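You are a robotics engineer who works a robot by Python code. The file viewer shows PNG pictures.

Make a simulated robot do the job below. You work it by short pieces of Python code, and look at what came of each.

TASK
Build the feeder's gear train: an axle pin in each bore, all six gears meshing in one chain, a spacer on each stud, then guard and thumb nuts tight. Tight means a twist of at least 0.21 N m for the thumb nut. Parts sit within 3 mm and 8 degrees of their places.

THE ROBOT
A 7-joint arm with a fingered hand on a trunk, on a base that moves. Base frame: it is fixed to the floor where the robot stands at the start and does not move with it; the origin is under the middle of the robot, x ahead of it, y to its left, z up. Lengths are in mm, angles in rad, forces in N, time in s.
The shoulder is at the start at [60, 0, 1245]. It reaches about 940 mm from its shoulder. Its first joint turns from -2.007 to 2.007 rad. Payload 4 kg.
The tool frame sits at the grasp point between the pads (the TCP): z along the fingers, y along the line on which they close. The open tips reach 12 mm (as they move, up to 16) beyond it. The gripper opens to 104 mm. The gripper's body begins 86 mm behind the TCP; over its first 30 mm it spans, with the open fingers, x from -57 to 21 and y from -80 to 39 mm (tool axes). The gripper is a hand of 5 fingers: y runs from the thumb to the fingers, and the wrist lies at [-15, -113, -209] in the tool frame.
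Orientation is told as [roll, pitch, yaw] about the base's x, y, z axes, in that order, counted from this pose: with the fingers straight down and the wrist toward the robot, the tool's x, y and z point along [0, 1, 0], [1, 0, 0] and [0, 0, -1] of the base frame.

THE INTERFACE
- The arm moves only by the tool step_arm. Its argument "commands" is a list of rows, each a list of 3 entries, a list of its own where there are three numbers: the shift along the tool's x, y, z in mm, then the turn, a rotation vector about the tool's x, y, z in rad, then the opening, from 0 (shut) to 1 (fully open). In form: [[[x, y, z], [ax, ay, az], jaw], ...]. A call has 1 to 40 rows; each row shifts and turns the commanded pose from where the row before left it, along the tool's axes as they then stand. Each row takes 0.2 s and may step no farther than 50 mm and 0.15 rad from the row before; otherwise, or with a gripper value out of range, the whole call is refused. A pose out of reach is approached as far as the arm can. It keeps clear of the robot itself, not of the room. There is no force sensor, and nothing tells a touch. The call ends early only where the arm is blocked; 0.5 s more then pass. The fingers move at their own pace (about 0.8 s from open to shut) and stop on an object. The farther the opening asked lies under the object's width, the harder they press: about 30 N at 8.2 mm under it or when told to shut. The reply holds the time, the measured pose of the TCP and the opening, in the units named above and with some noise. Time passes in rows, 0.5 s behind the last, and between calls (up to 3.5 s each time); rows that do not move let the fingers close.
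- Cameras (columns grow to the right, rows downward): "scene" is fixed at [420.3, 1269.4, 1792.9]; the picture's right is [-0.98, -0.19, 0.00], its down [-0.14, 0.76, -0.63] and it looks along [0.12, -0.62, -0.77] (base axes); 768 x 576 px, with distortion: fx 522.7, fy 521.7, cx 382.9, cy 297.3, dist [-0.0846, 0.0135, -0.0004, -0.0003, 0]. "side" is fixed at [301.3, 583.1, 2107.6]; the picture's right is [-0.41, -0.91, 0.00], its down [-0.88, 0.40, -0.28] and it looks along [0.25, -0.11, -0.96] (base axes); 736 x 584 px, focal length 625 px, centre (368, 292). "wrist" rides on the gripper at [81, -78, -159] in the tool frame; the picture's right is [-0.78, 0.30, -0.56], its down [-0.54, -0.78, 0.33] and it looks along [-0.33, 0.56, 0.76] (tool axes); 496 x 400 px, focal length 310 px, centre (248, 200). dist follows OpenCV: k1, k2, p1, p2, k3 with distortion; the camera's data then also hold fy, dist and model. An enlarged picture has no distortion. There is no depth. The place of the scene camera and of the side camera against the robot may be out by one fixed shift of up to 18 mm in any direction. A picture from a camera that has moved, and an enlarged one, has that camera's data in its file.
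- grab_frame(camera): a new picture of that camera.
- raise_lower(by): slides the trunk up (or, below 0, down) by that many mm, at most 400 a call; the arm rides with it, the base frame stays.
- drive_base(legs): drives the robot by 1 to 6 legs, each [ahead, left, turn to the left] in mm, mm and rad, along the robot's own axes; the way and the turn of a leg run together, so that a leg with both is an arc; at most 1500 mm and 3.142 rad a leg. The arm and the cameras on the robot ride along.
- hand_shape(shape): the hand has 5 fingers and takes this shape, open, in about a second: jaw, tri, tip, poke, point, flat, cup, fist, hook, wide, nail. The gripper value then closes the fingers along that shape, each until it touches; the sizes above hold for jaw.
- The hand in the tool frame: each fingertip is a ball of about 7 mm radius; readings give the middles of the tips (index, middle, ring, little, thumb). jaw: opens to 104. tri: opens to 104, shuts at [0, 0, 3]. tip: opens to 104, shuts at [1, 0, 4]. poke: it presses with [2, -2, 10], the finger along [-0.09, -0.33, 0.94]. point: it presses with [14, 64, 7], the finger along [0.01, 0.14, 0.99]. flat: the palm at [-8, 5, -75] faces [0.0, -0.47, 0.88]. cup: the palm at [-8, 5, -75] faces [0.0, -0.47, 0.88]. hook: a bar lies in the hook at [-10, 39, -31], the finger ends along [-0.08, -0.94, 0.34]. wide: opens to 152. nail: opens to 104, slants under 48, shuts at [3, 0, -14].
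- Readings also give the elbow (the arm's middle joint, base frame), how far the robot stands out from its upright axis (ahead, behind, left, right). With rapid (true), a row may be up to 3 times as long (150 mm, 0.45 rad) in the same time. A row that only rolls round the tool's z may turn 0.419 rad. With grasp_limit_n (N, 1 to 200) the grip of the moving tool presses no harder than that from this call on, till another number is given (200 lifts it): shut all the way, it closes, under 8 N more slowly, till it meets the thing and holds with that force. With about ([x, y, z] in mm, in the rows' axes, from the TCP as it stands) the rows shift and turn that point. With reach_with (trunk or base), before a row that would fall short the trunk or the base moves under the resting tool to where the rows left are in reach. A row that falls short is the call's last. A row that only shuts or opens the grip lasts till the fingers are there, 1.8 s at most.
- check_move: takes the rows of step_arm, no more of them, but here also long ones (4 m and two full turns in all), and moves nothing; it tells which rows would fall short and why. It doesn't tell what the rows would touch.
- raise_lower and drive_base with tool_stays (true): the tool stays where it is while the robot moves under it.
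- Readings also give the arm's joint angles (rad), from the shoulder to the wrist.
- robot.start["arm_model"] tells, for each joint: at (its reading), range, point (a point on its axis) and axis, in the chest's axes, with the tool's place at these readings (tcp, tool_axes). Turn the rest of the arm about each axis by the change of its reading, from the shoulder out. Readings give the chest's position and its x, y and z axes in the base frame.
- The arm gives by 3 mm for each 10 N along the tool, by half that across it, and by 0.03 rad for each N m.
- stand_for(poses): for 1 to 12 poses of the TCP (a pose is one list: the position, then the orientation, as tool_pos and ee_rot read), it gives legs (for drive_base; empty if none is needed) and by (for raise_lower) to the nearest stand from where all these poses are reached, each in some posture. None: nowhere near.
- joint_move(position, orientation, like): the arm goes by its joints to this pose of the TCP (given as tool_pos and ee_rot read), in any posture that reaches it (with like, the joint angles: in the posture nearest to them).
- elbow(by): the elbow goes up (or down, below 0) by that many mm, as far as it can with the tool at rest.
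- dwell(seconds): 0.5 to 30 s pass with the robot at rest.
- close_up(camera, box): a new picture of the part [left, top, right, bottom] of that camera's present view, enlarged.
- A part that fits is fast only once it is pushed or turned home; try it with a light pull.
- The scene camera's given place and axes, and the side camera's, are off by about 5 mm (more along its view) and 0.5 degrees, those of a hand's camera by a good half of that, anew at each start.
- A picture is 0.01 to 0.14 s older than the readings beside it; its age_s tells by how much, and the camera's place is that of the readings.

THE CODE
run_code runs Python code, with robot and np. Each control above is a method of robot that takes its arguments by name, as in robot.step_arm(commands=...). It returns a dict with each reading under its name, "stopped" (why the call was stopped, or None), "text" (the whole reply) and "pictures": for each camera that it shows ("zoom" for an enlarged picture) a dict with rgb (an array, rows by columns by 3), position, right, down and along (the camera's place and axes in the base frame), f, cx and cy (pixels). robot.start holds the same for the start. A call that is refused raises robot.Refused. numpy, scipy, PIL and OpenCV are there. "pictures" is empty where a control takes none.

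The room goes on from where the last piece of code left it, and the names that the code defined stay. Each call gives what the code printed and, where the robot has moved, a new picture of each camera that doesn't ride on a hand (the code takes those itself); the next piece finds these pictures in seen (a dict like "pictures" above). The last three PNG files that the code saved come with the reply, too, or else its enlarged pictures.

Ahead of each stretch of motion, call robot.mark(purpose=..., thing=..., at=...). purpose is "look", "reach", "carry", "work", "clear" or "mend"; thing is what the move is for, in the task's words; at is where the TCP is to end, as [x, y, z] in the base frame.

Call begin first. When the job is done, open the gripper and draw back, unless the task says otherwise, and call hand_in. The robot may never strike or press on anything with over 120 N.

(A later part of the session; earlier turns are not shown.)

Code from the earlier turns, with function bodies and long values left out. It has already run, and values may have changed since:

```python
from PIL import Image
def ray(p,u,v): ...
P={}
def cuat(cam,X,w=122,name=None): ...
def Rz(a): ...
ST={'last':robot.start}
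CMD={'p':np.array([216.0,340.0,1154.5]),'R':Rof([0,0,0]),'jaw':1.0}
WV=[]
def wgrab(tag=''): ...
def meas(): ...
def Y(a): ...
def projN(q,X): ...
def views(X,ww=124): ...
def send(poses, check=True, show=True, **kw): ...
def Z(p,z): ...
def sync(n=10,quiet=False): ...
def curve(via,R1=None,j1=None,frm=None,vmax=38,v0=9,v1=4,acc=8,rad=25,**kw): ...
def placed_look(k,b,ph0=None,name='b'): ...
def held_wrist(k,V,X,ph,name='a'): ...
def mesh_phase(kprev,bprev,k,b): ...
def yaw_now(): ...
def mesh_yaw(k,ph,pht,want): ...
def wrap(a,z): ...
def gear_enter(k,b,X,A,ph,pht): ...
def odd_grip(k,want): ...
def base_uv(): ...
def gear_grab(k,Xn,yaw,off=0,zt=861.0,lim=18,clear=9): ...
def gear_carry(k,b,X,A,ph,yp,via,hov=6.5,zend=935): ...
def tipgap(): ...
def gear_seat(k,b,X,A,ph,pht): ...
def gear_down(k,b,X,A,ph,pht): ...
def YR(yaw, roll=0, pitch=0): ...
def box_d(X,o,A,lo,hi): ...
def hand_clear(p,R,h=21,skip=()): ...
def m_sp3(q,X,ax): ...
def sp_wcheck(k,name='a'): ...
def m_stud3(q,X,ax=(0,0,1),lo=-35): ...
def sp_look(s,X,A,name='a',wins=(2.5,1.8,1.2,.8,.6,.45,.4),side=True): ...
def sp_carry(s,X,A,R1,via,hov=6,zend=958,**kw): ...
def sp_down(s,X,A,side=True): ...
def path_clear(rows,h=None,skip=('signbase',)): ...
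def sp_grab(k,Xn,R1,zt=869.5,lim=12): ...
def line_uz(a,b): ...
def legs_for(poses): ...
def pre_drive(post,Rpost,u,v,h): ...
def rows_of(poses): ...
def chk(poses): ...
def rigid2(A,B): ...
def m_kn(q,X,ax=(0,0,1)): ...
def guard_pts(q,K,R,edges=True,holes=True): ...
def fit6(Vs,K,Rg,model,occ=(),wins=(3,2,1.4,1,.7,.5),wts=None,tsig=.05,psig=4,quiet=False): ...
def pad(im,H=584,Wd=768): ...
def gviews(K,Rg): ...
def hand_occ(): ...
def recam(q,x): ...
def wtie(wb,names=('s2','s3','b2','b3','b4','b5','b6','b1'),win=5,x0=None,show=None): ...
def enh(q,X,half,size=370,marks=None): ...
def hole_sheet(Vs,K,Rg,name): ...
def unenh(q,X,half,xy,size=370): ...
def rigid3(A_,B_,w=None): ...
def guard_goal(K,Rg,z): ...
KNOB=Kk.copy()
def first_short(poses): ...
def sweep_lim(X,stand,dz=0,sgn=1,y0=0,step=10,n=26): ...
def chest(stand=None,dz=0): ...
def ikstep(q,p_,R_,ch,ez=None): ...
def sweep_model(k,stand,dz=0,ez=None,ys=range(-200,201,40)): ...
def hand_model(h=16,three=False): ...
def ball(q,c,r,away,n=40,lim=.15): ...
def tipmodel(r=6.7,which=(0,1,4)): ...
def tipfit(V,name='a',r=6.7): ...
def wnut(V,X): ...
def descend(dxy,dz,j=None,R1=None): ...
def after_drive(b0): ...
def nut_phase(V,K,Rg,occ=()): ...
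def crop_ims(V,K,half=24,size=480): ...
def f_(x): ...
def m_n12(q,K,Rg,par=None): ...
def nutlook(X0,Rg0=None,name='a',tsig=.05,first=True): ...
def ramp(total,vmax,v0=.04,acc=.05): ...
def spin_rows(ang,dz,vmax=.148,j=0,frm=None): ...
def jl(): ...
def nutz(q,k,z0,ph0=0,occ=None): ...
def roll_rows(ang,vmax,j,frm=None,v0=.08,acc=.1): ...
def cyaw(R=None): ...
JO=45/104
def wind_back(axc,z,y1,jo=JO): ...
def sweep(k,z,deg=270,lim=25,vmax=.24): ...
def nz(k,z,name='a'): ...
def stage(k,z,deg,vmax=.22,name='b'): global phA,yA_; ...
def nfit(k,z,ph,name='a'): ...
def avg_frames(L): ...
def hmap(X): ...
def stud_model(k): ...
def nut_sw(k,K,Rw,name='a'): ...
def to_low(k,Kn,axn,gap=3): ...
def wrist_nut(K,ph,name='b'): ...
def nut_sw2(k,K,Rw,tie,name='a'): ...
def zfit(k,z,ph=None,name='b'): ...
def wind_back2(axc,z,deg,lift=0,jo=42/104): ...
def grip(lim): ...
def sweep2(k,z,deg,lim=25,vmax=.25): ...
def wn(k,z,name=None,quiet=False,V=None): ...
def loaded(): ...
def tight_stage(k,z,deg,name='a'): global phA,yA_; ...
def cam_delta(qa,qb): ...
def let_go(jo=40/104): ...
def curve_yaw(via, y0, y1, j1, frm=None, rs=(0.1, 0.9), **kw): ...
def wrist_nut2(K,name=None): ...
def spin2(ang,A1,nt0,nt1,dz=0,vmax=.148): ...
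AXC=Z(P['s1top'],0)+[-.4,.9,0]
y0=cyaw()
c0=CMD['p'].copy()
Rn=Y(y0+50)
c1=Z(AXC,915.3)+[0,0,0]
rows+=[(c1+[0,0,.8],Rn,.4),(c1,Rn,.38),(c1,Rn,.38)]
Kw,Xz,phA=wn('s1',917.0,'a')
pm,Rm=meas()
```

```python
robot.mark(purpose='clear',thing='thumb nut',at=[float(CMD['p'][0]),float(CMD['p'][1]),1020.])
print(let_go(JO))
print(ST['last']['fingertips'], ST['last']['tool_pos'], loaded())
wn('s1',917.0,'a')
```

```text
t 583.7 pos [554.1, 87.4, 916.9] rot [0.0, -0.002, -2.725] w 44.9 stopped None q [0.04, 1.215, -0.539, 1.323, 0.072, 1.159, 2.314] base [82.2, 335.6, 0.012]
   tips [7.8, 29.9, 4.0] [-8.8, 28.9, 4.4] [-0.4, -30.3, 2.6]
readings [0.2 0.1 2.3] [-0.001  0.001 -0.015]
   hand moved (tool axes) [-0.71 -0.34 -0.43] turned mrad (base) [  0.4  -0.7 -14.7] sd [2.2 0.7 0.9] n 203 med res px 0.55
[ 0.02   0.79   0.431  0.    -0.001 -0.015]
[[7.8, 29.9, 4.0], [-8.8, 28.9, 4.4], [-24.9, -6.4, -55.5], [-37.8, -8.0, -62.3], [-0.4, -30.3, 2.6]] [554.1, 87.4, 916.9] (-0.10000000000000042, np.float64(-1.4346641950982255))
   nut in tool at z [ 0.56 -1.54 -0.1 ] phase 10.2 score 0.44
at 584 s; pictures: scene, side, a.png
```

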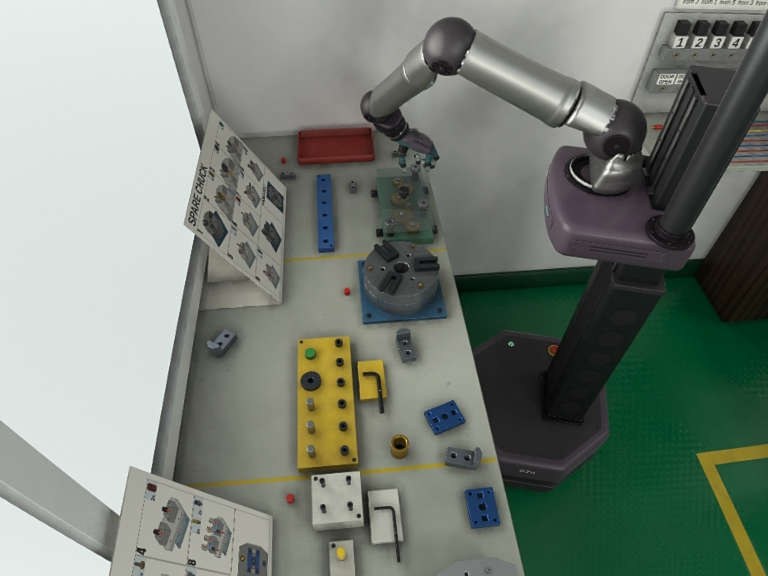

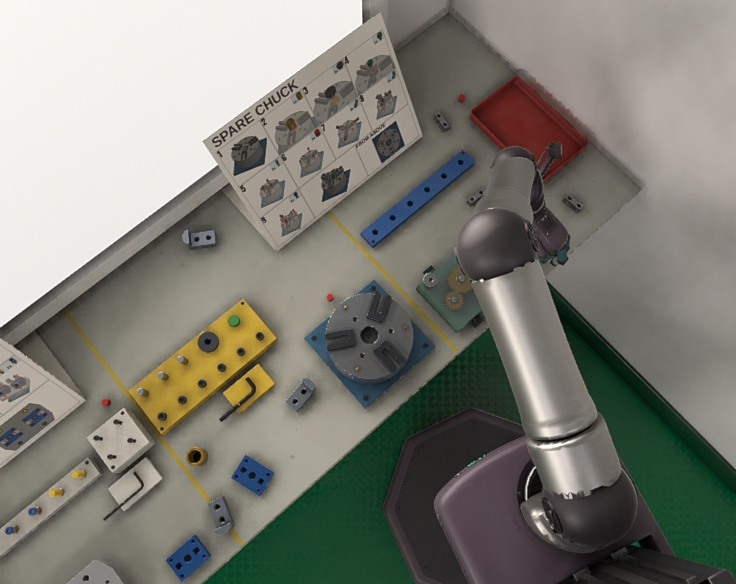

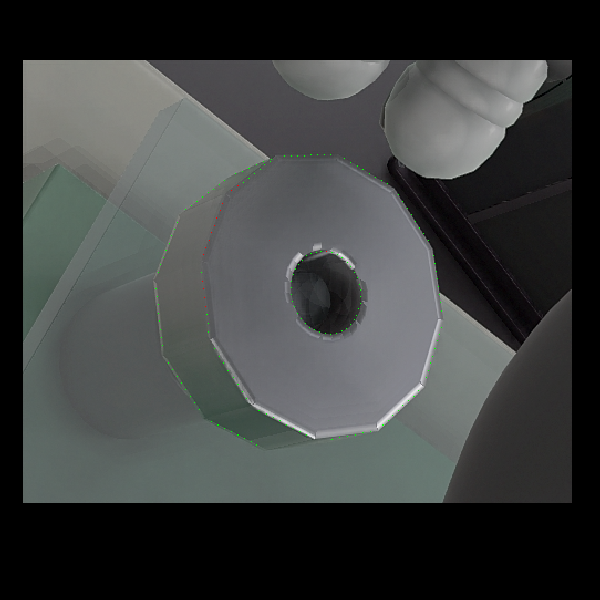

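```python
print(CMD, meas())
```

```text
{'p': array([555.281,  87.409, 914.833]), 'R': array([[ 0.406, -0.914,  0.001],
       [-0.914, -0.406,  0.003],
       [-0.003, -0.003, -1.   ]]), 'jaw': 0.4326923076923077} (array([554.1,  87.4, 916.9]), array([[ 0.405, -0.914, -0.002],
       [-0.914, -0.405, -0.001],
       [ 0.   ,  0.002, -1.   ]]))
at 584 s; pictures: none, as the robot has not moved
```

```python
p0=CMD['p'].copy()
end=np.array([p0[0]+10,p0[1]-75,1075.])
rows=curve([Z(p0,975),end],j1=JO)
n=len(rows)
# open fully once above the nut
out=[]
for p,R,j in rows:
    f=np.clip((p[2]-945)/90,0,1);out.append((p,R,JO+(1-JO)*f))
for r_ in out: print(r_[0].round(1),round(r_[2],2))
print(chk(out))
try: print(path_clear(out[3:]))
except Exception as e: print(e)
```

```text
[555.3  87.4 923.8] 0.43
[555.3  87.4 940.8] 0.43
[555.6  85.3 965.5] 0.56
[557.4  71.7 995.2] 0.75
[ 560.2   50.6 1024.1] 0.93
[ 562.4   33.9 1046.4] 1.0
[ 564.    22.  1062.3] 1.0
[ 565.    14.8 1071.8] 1.0
[ 565.3   12.4 1075. ] 1.0
every row is in reach
(89, 'knob')
at 584 s; pictures: scene, side
```

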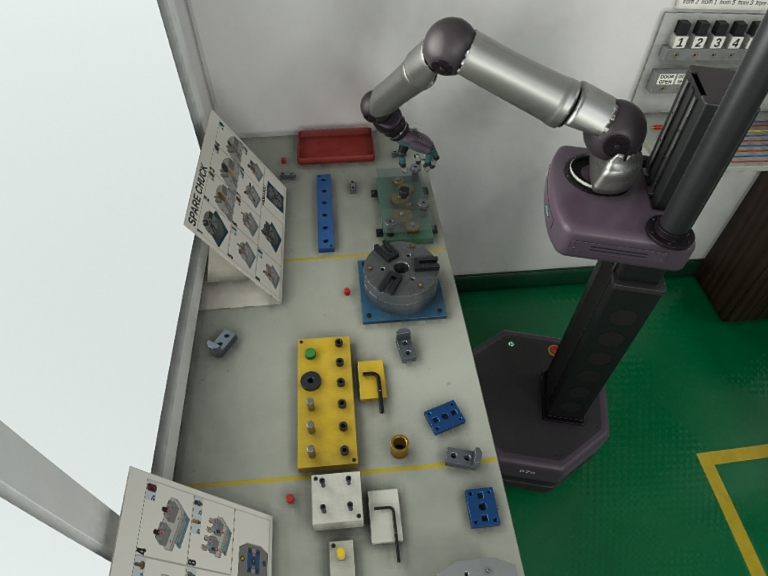

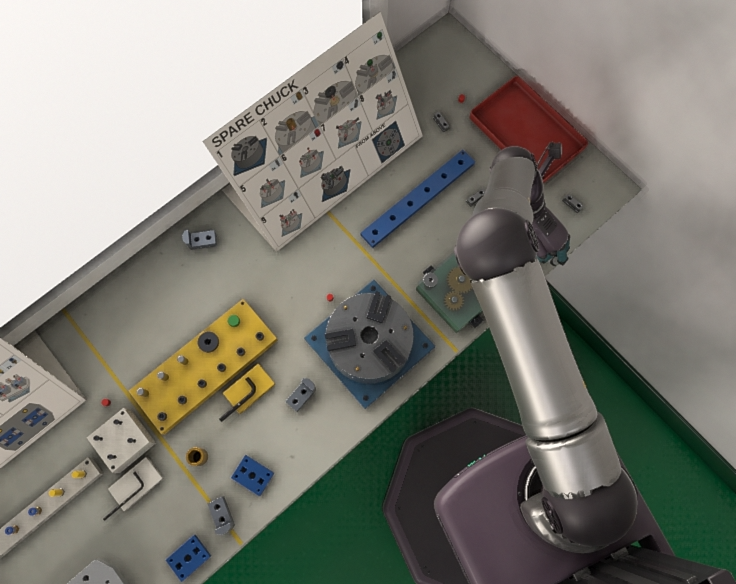

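```python
robot.mark(purpose='clear',thing='thumb nut',at=[float(x) for x in end])
r=send(out)
q1=cuat('scene',KNOB+[0,10,-30],128,'a')
q2=cuat('side',KNOB+[0,10,-30],160,'b')
w=wgrab();Image.fromarray(WV[-1]['rgb']).resize((992,800),Image.LANCZOS).save('c.png')
```

```text
t 586.0 pos [564.9, 12.5, 1075.1] rot [0.0, -0.002, -2.725] w 101.7 stopped None q [0.14, 1.005, -0.646, 1.189, -0.009, 1.424, 2.114] base [82.2, 335.6, 0.012]
   err [-0.381  0.091  0.1  ] rot err mrad [-4.1  3.2 -1.4] tips [8.9, 58.6, 2.7] [-9.0, 58.5, 4.4] [0.7, -60.7, 1.7] rows 9
at 586 s; pictures: scene, side, a.png, b.png, c.png
```

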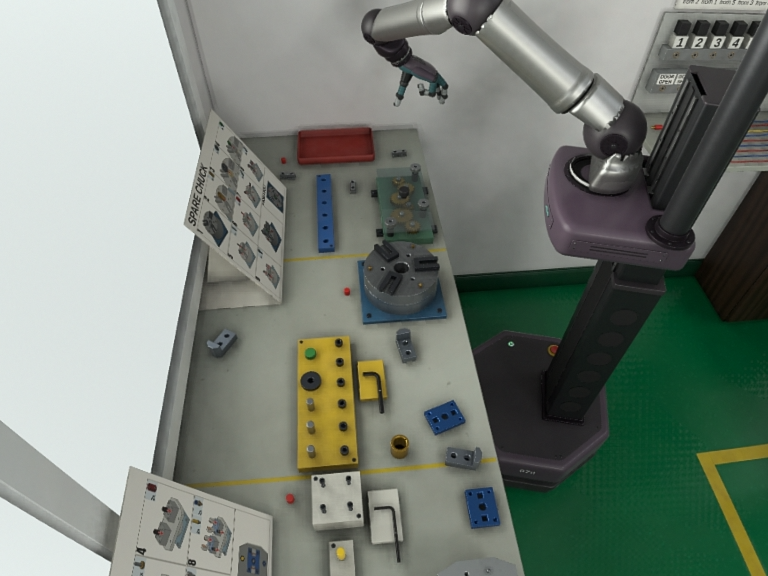

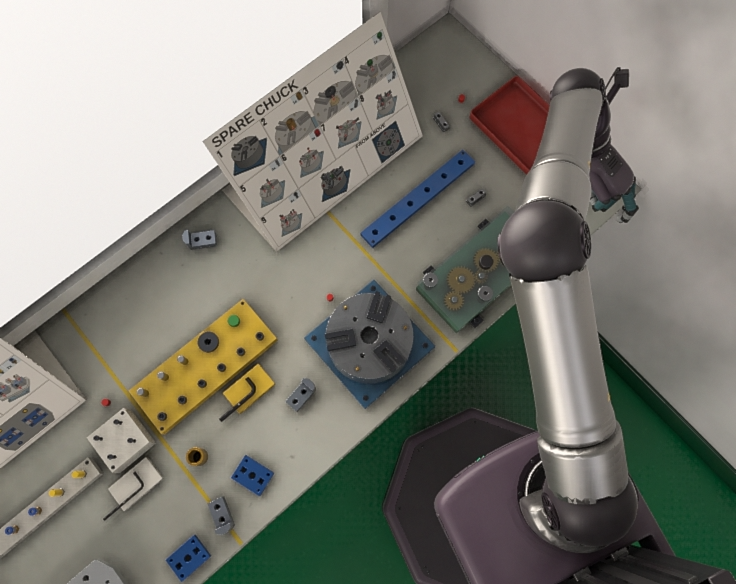

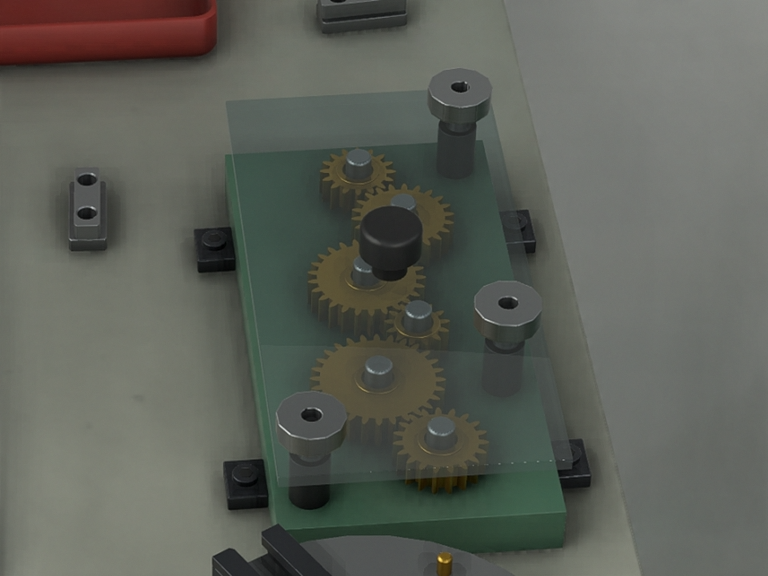

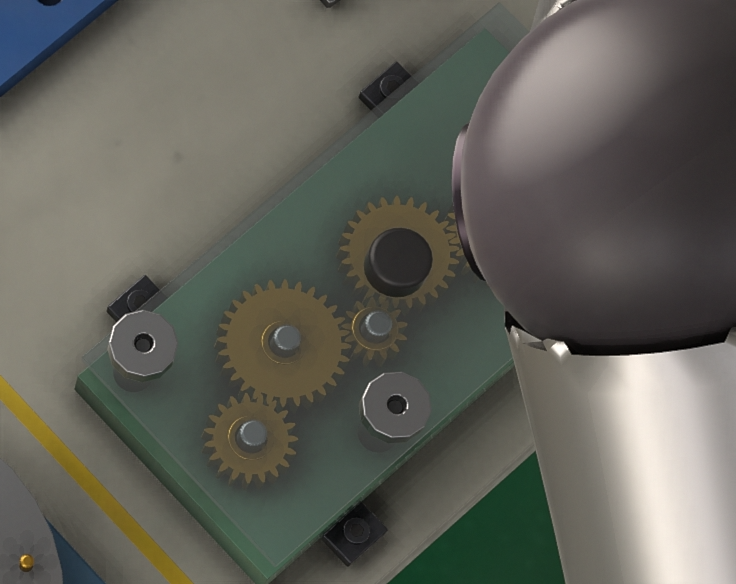

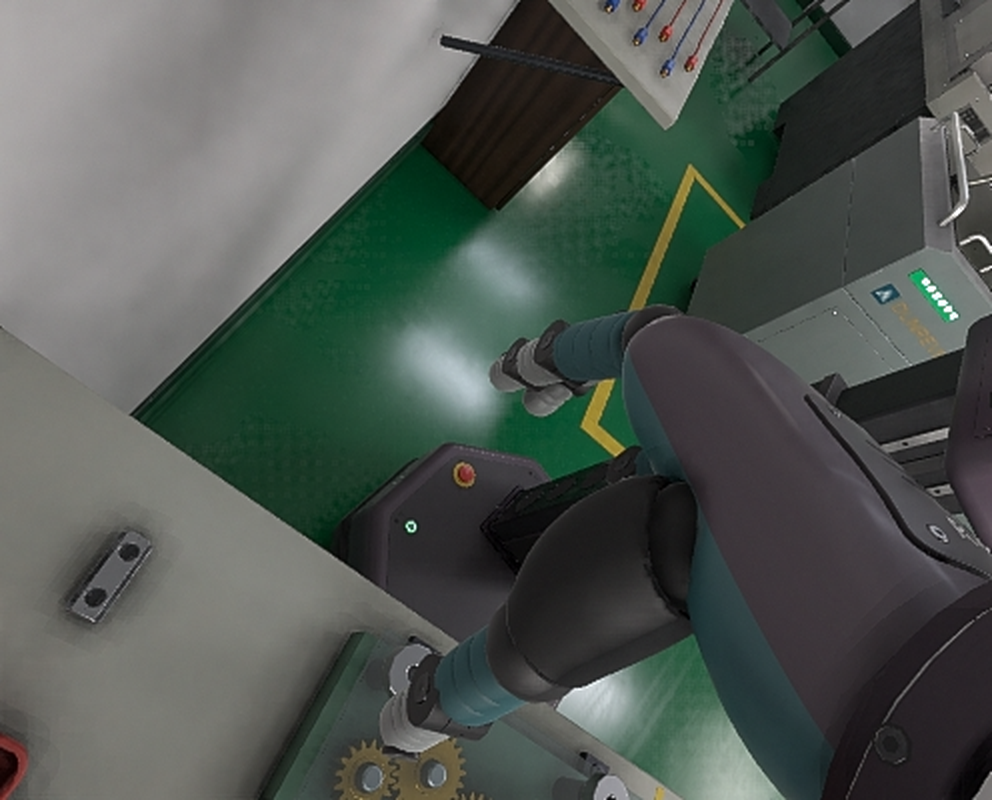

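```python
for k,z,ph in [('s3',917.25,4),('s2',917.4,24)]:
    print(k, nfit(k,z,ph,None))
K=Z(P['s1top'],917.0);V=views(K-[0,0,6],100)
print([v['position'].round() for v in V])
Vs=[v for v in V[:2] if v['position'][1]>1000]
K_,Rg=fit6(Vs,K,Rz(np.radians(9.5)),m_n12,occ=hand_occ(),wins=(1,.7,.5,.4),tsig=.003,psig=.5)
o,d=ray(Vs[0],*projN(Vs[0],K_));t=((P['s1top'][:2]-o[:2])@d[:2])/(d[:2]@d[:2]);print('s1 on stud axis',(o+t*d).round(2))
ims=[]
for cam in ['scene','side']:
    a=robot.start['pictures'][cam]['rgb'];b=robot.grab_frame(camera=cam)['pictures'][cam]['rgb']
    dd=np.clip(np.abs(a.astype(int)-b.astype(int)).max(2)*3,0,255).astype(np.uint8)
    Image.fromarray(np.hstack([a,np.dstack([dd]*3)])).save({'scene':'a','side':'b'}[cam]+'.png')
```

```text
fit6 [580.88 318.93 917.1 ] rot deg [-0.19 -0.09  4.03] inl [(154, 180), (142, 196)] sd [0.04 0.06 0.1 ] [0.16 0.16 0.17]
s3 [580.878 318.93  917.096]
fit6 [510.99 232.15 917.5 ] rot deg [-0.21 -0.05 24.01] inl [(165, 180), (119, 180)] sd [0.03 0.06 0.09] [0.15 0.16 0.17]
s2 [510.991 232.145 917.502]
[array([ 293.,  582., 2103.]), array([ 415., 1269., 1791.]), array([ 671.,  -32., 1240.])]
fit6 [555.14  85.66 916.71] rot deg [-0.07  0.03  9.5 ] inl [(132, 196)] sd [0.07 0.4  0.3 ] [0.15 0.16 0.17]
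s1 on stud axis [555.15  85.54 916.63]
at 586 s; pictures: a.png, b.png
```

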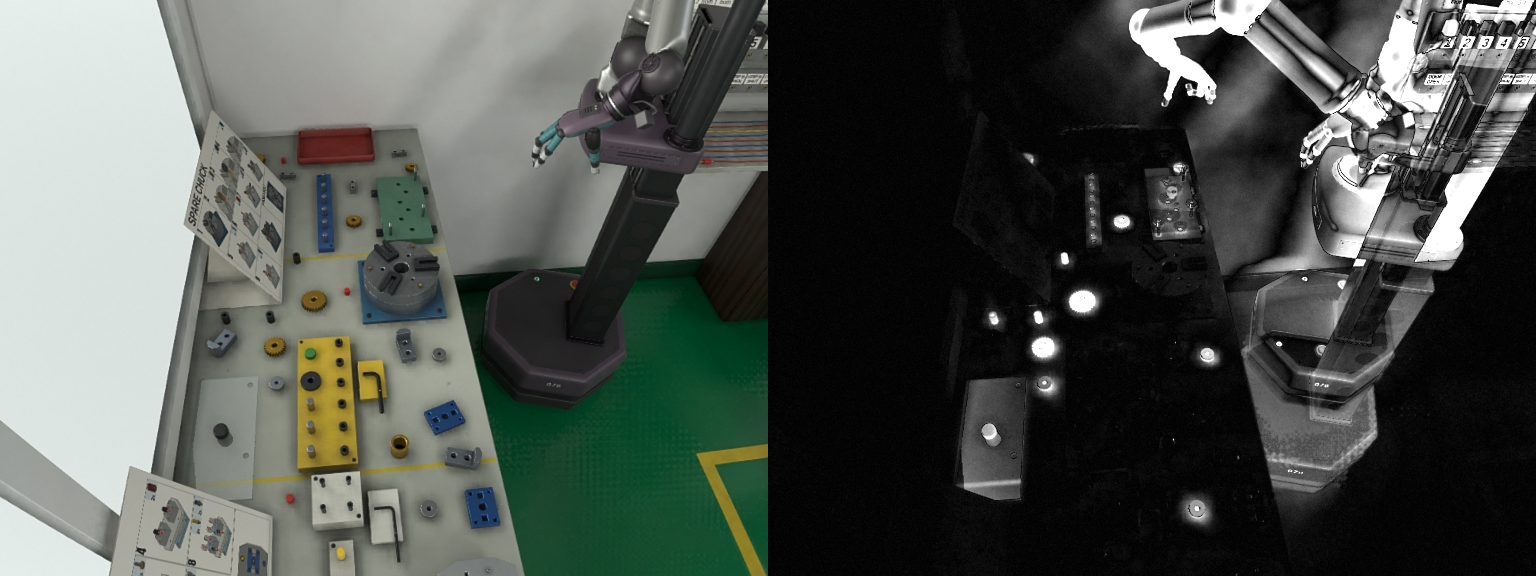

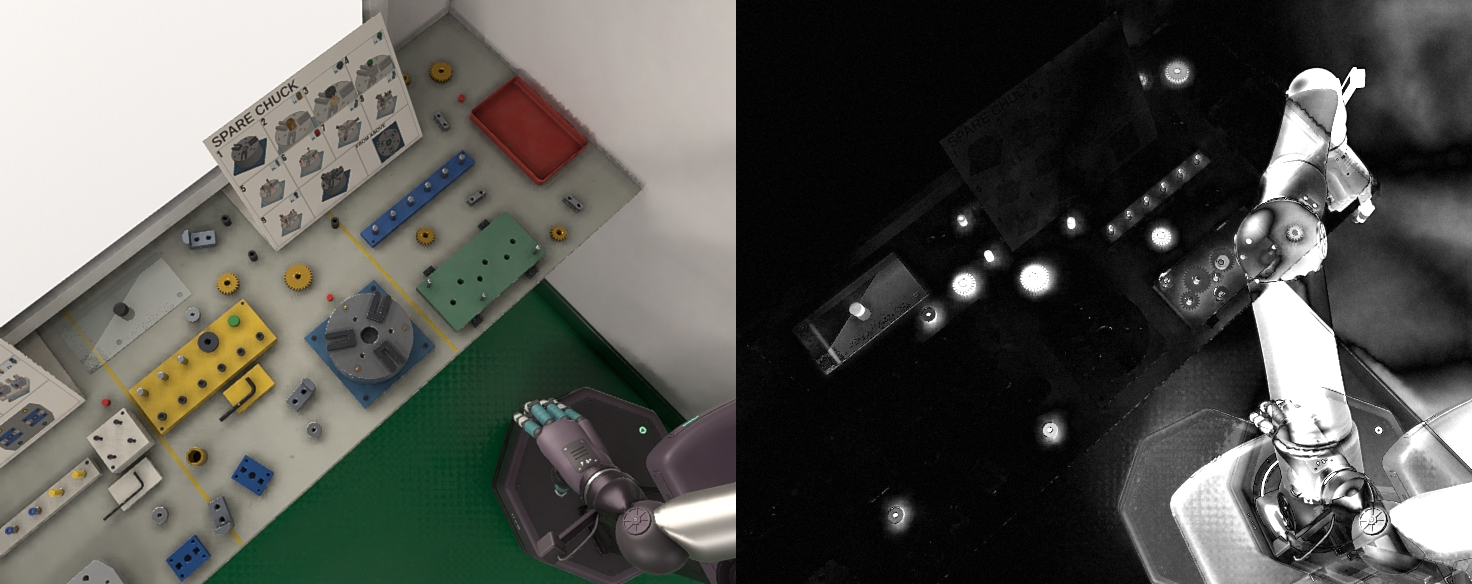

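Request:
hand_in()

```text
Handed in.
```

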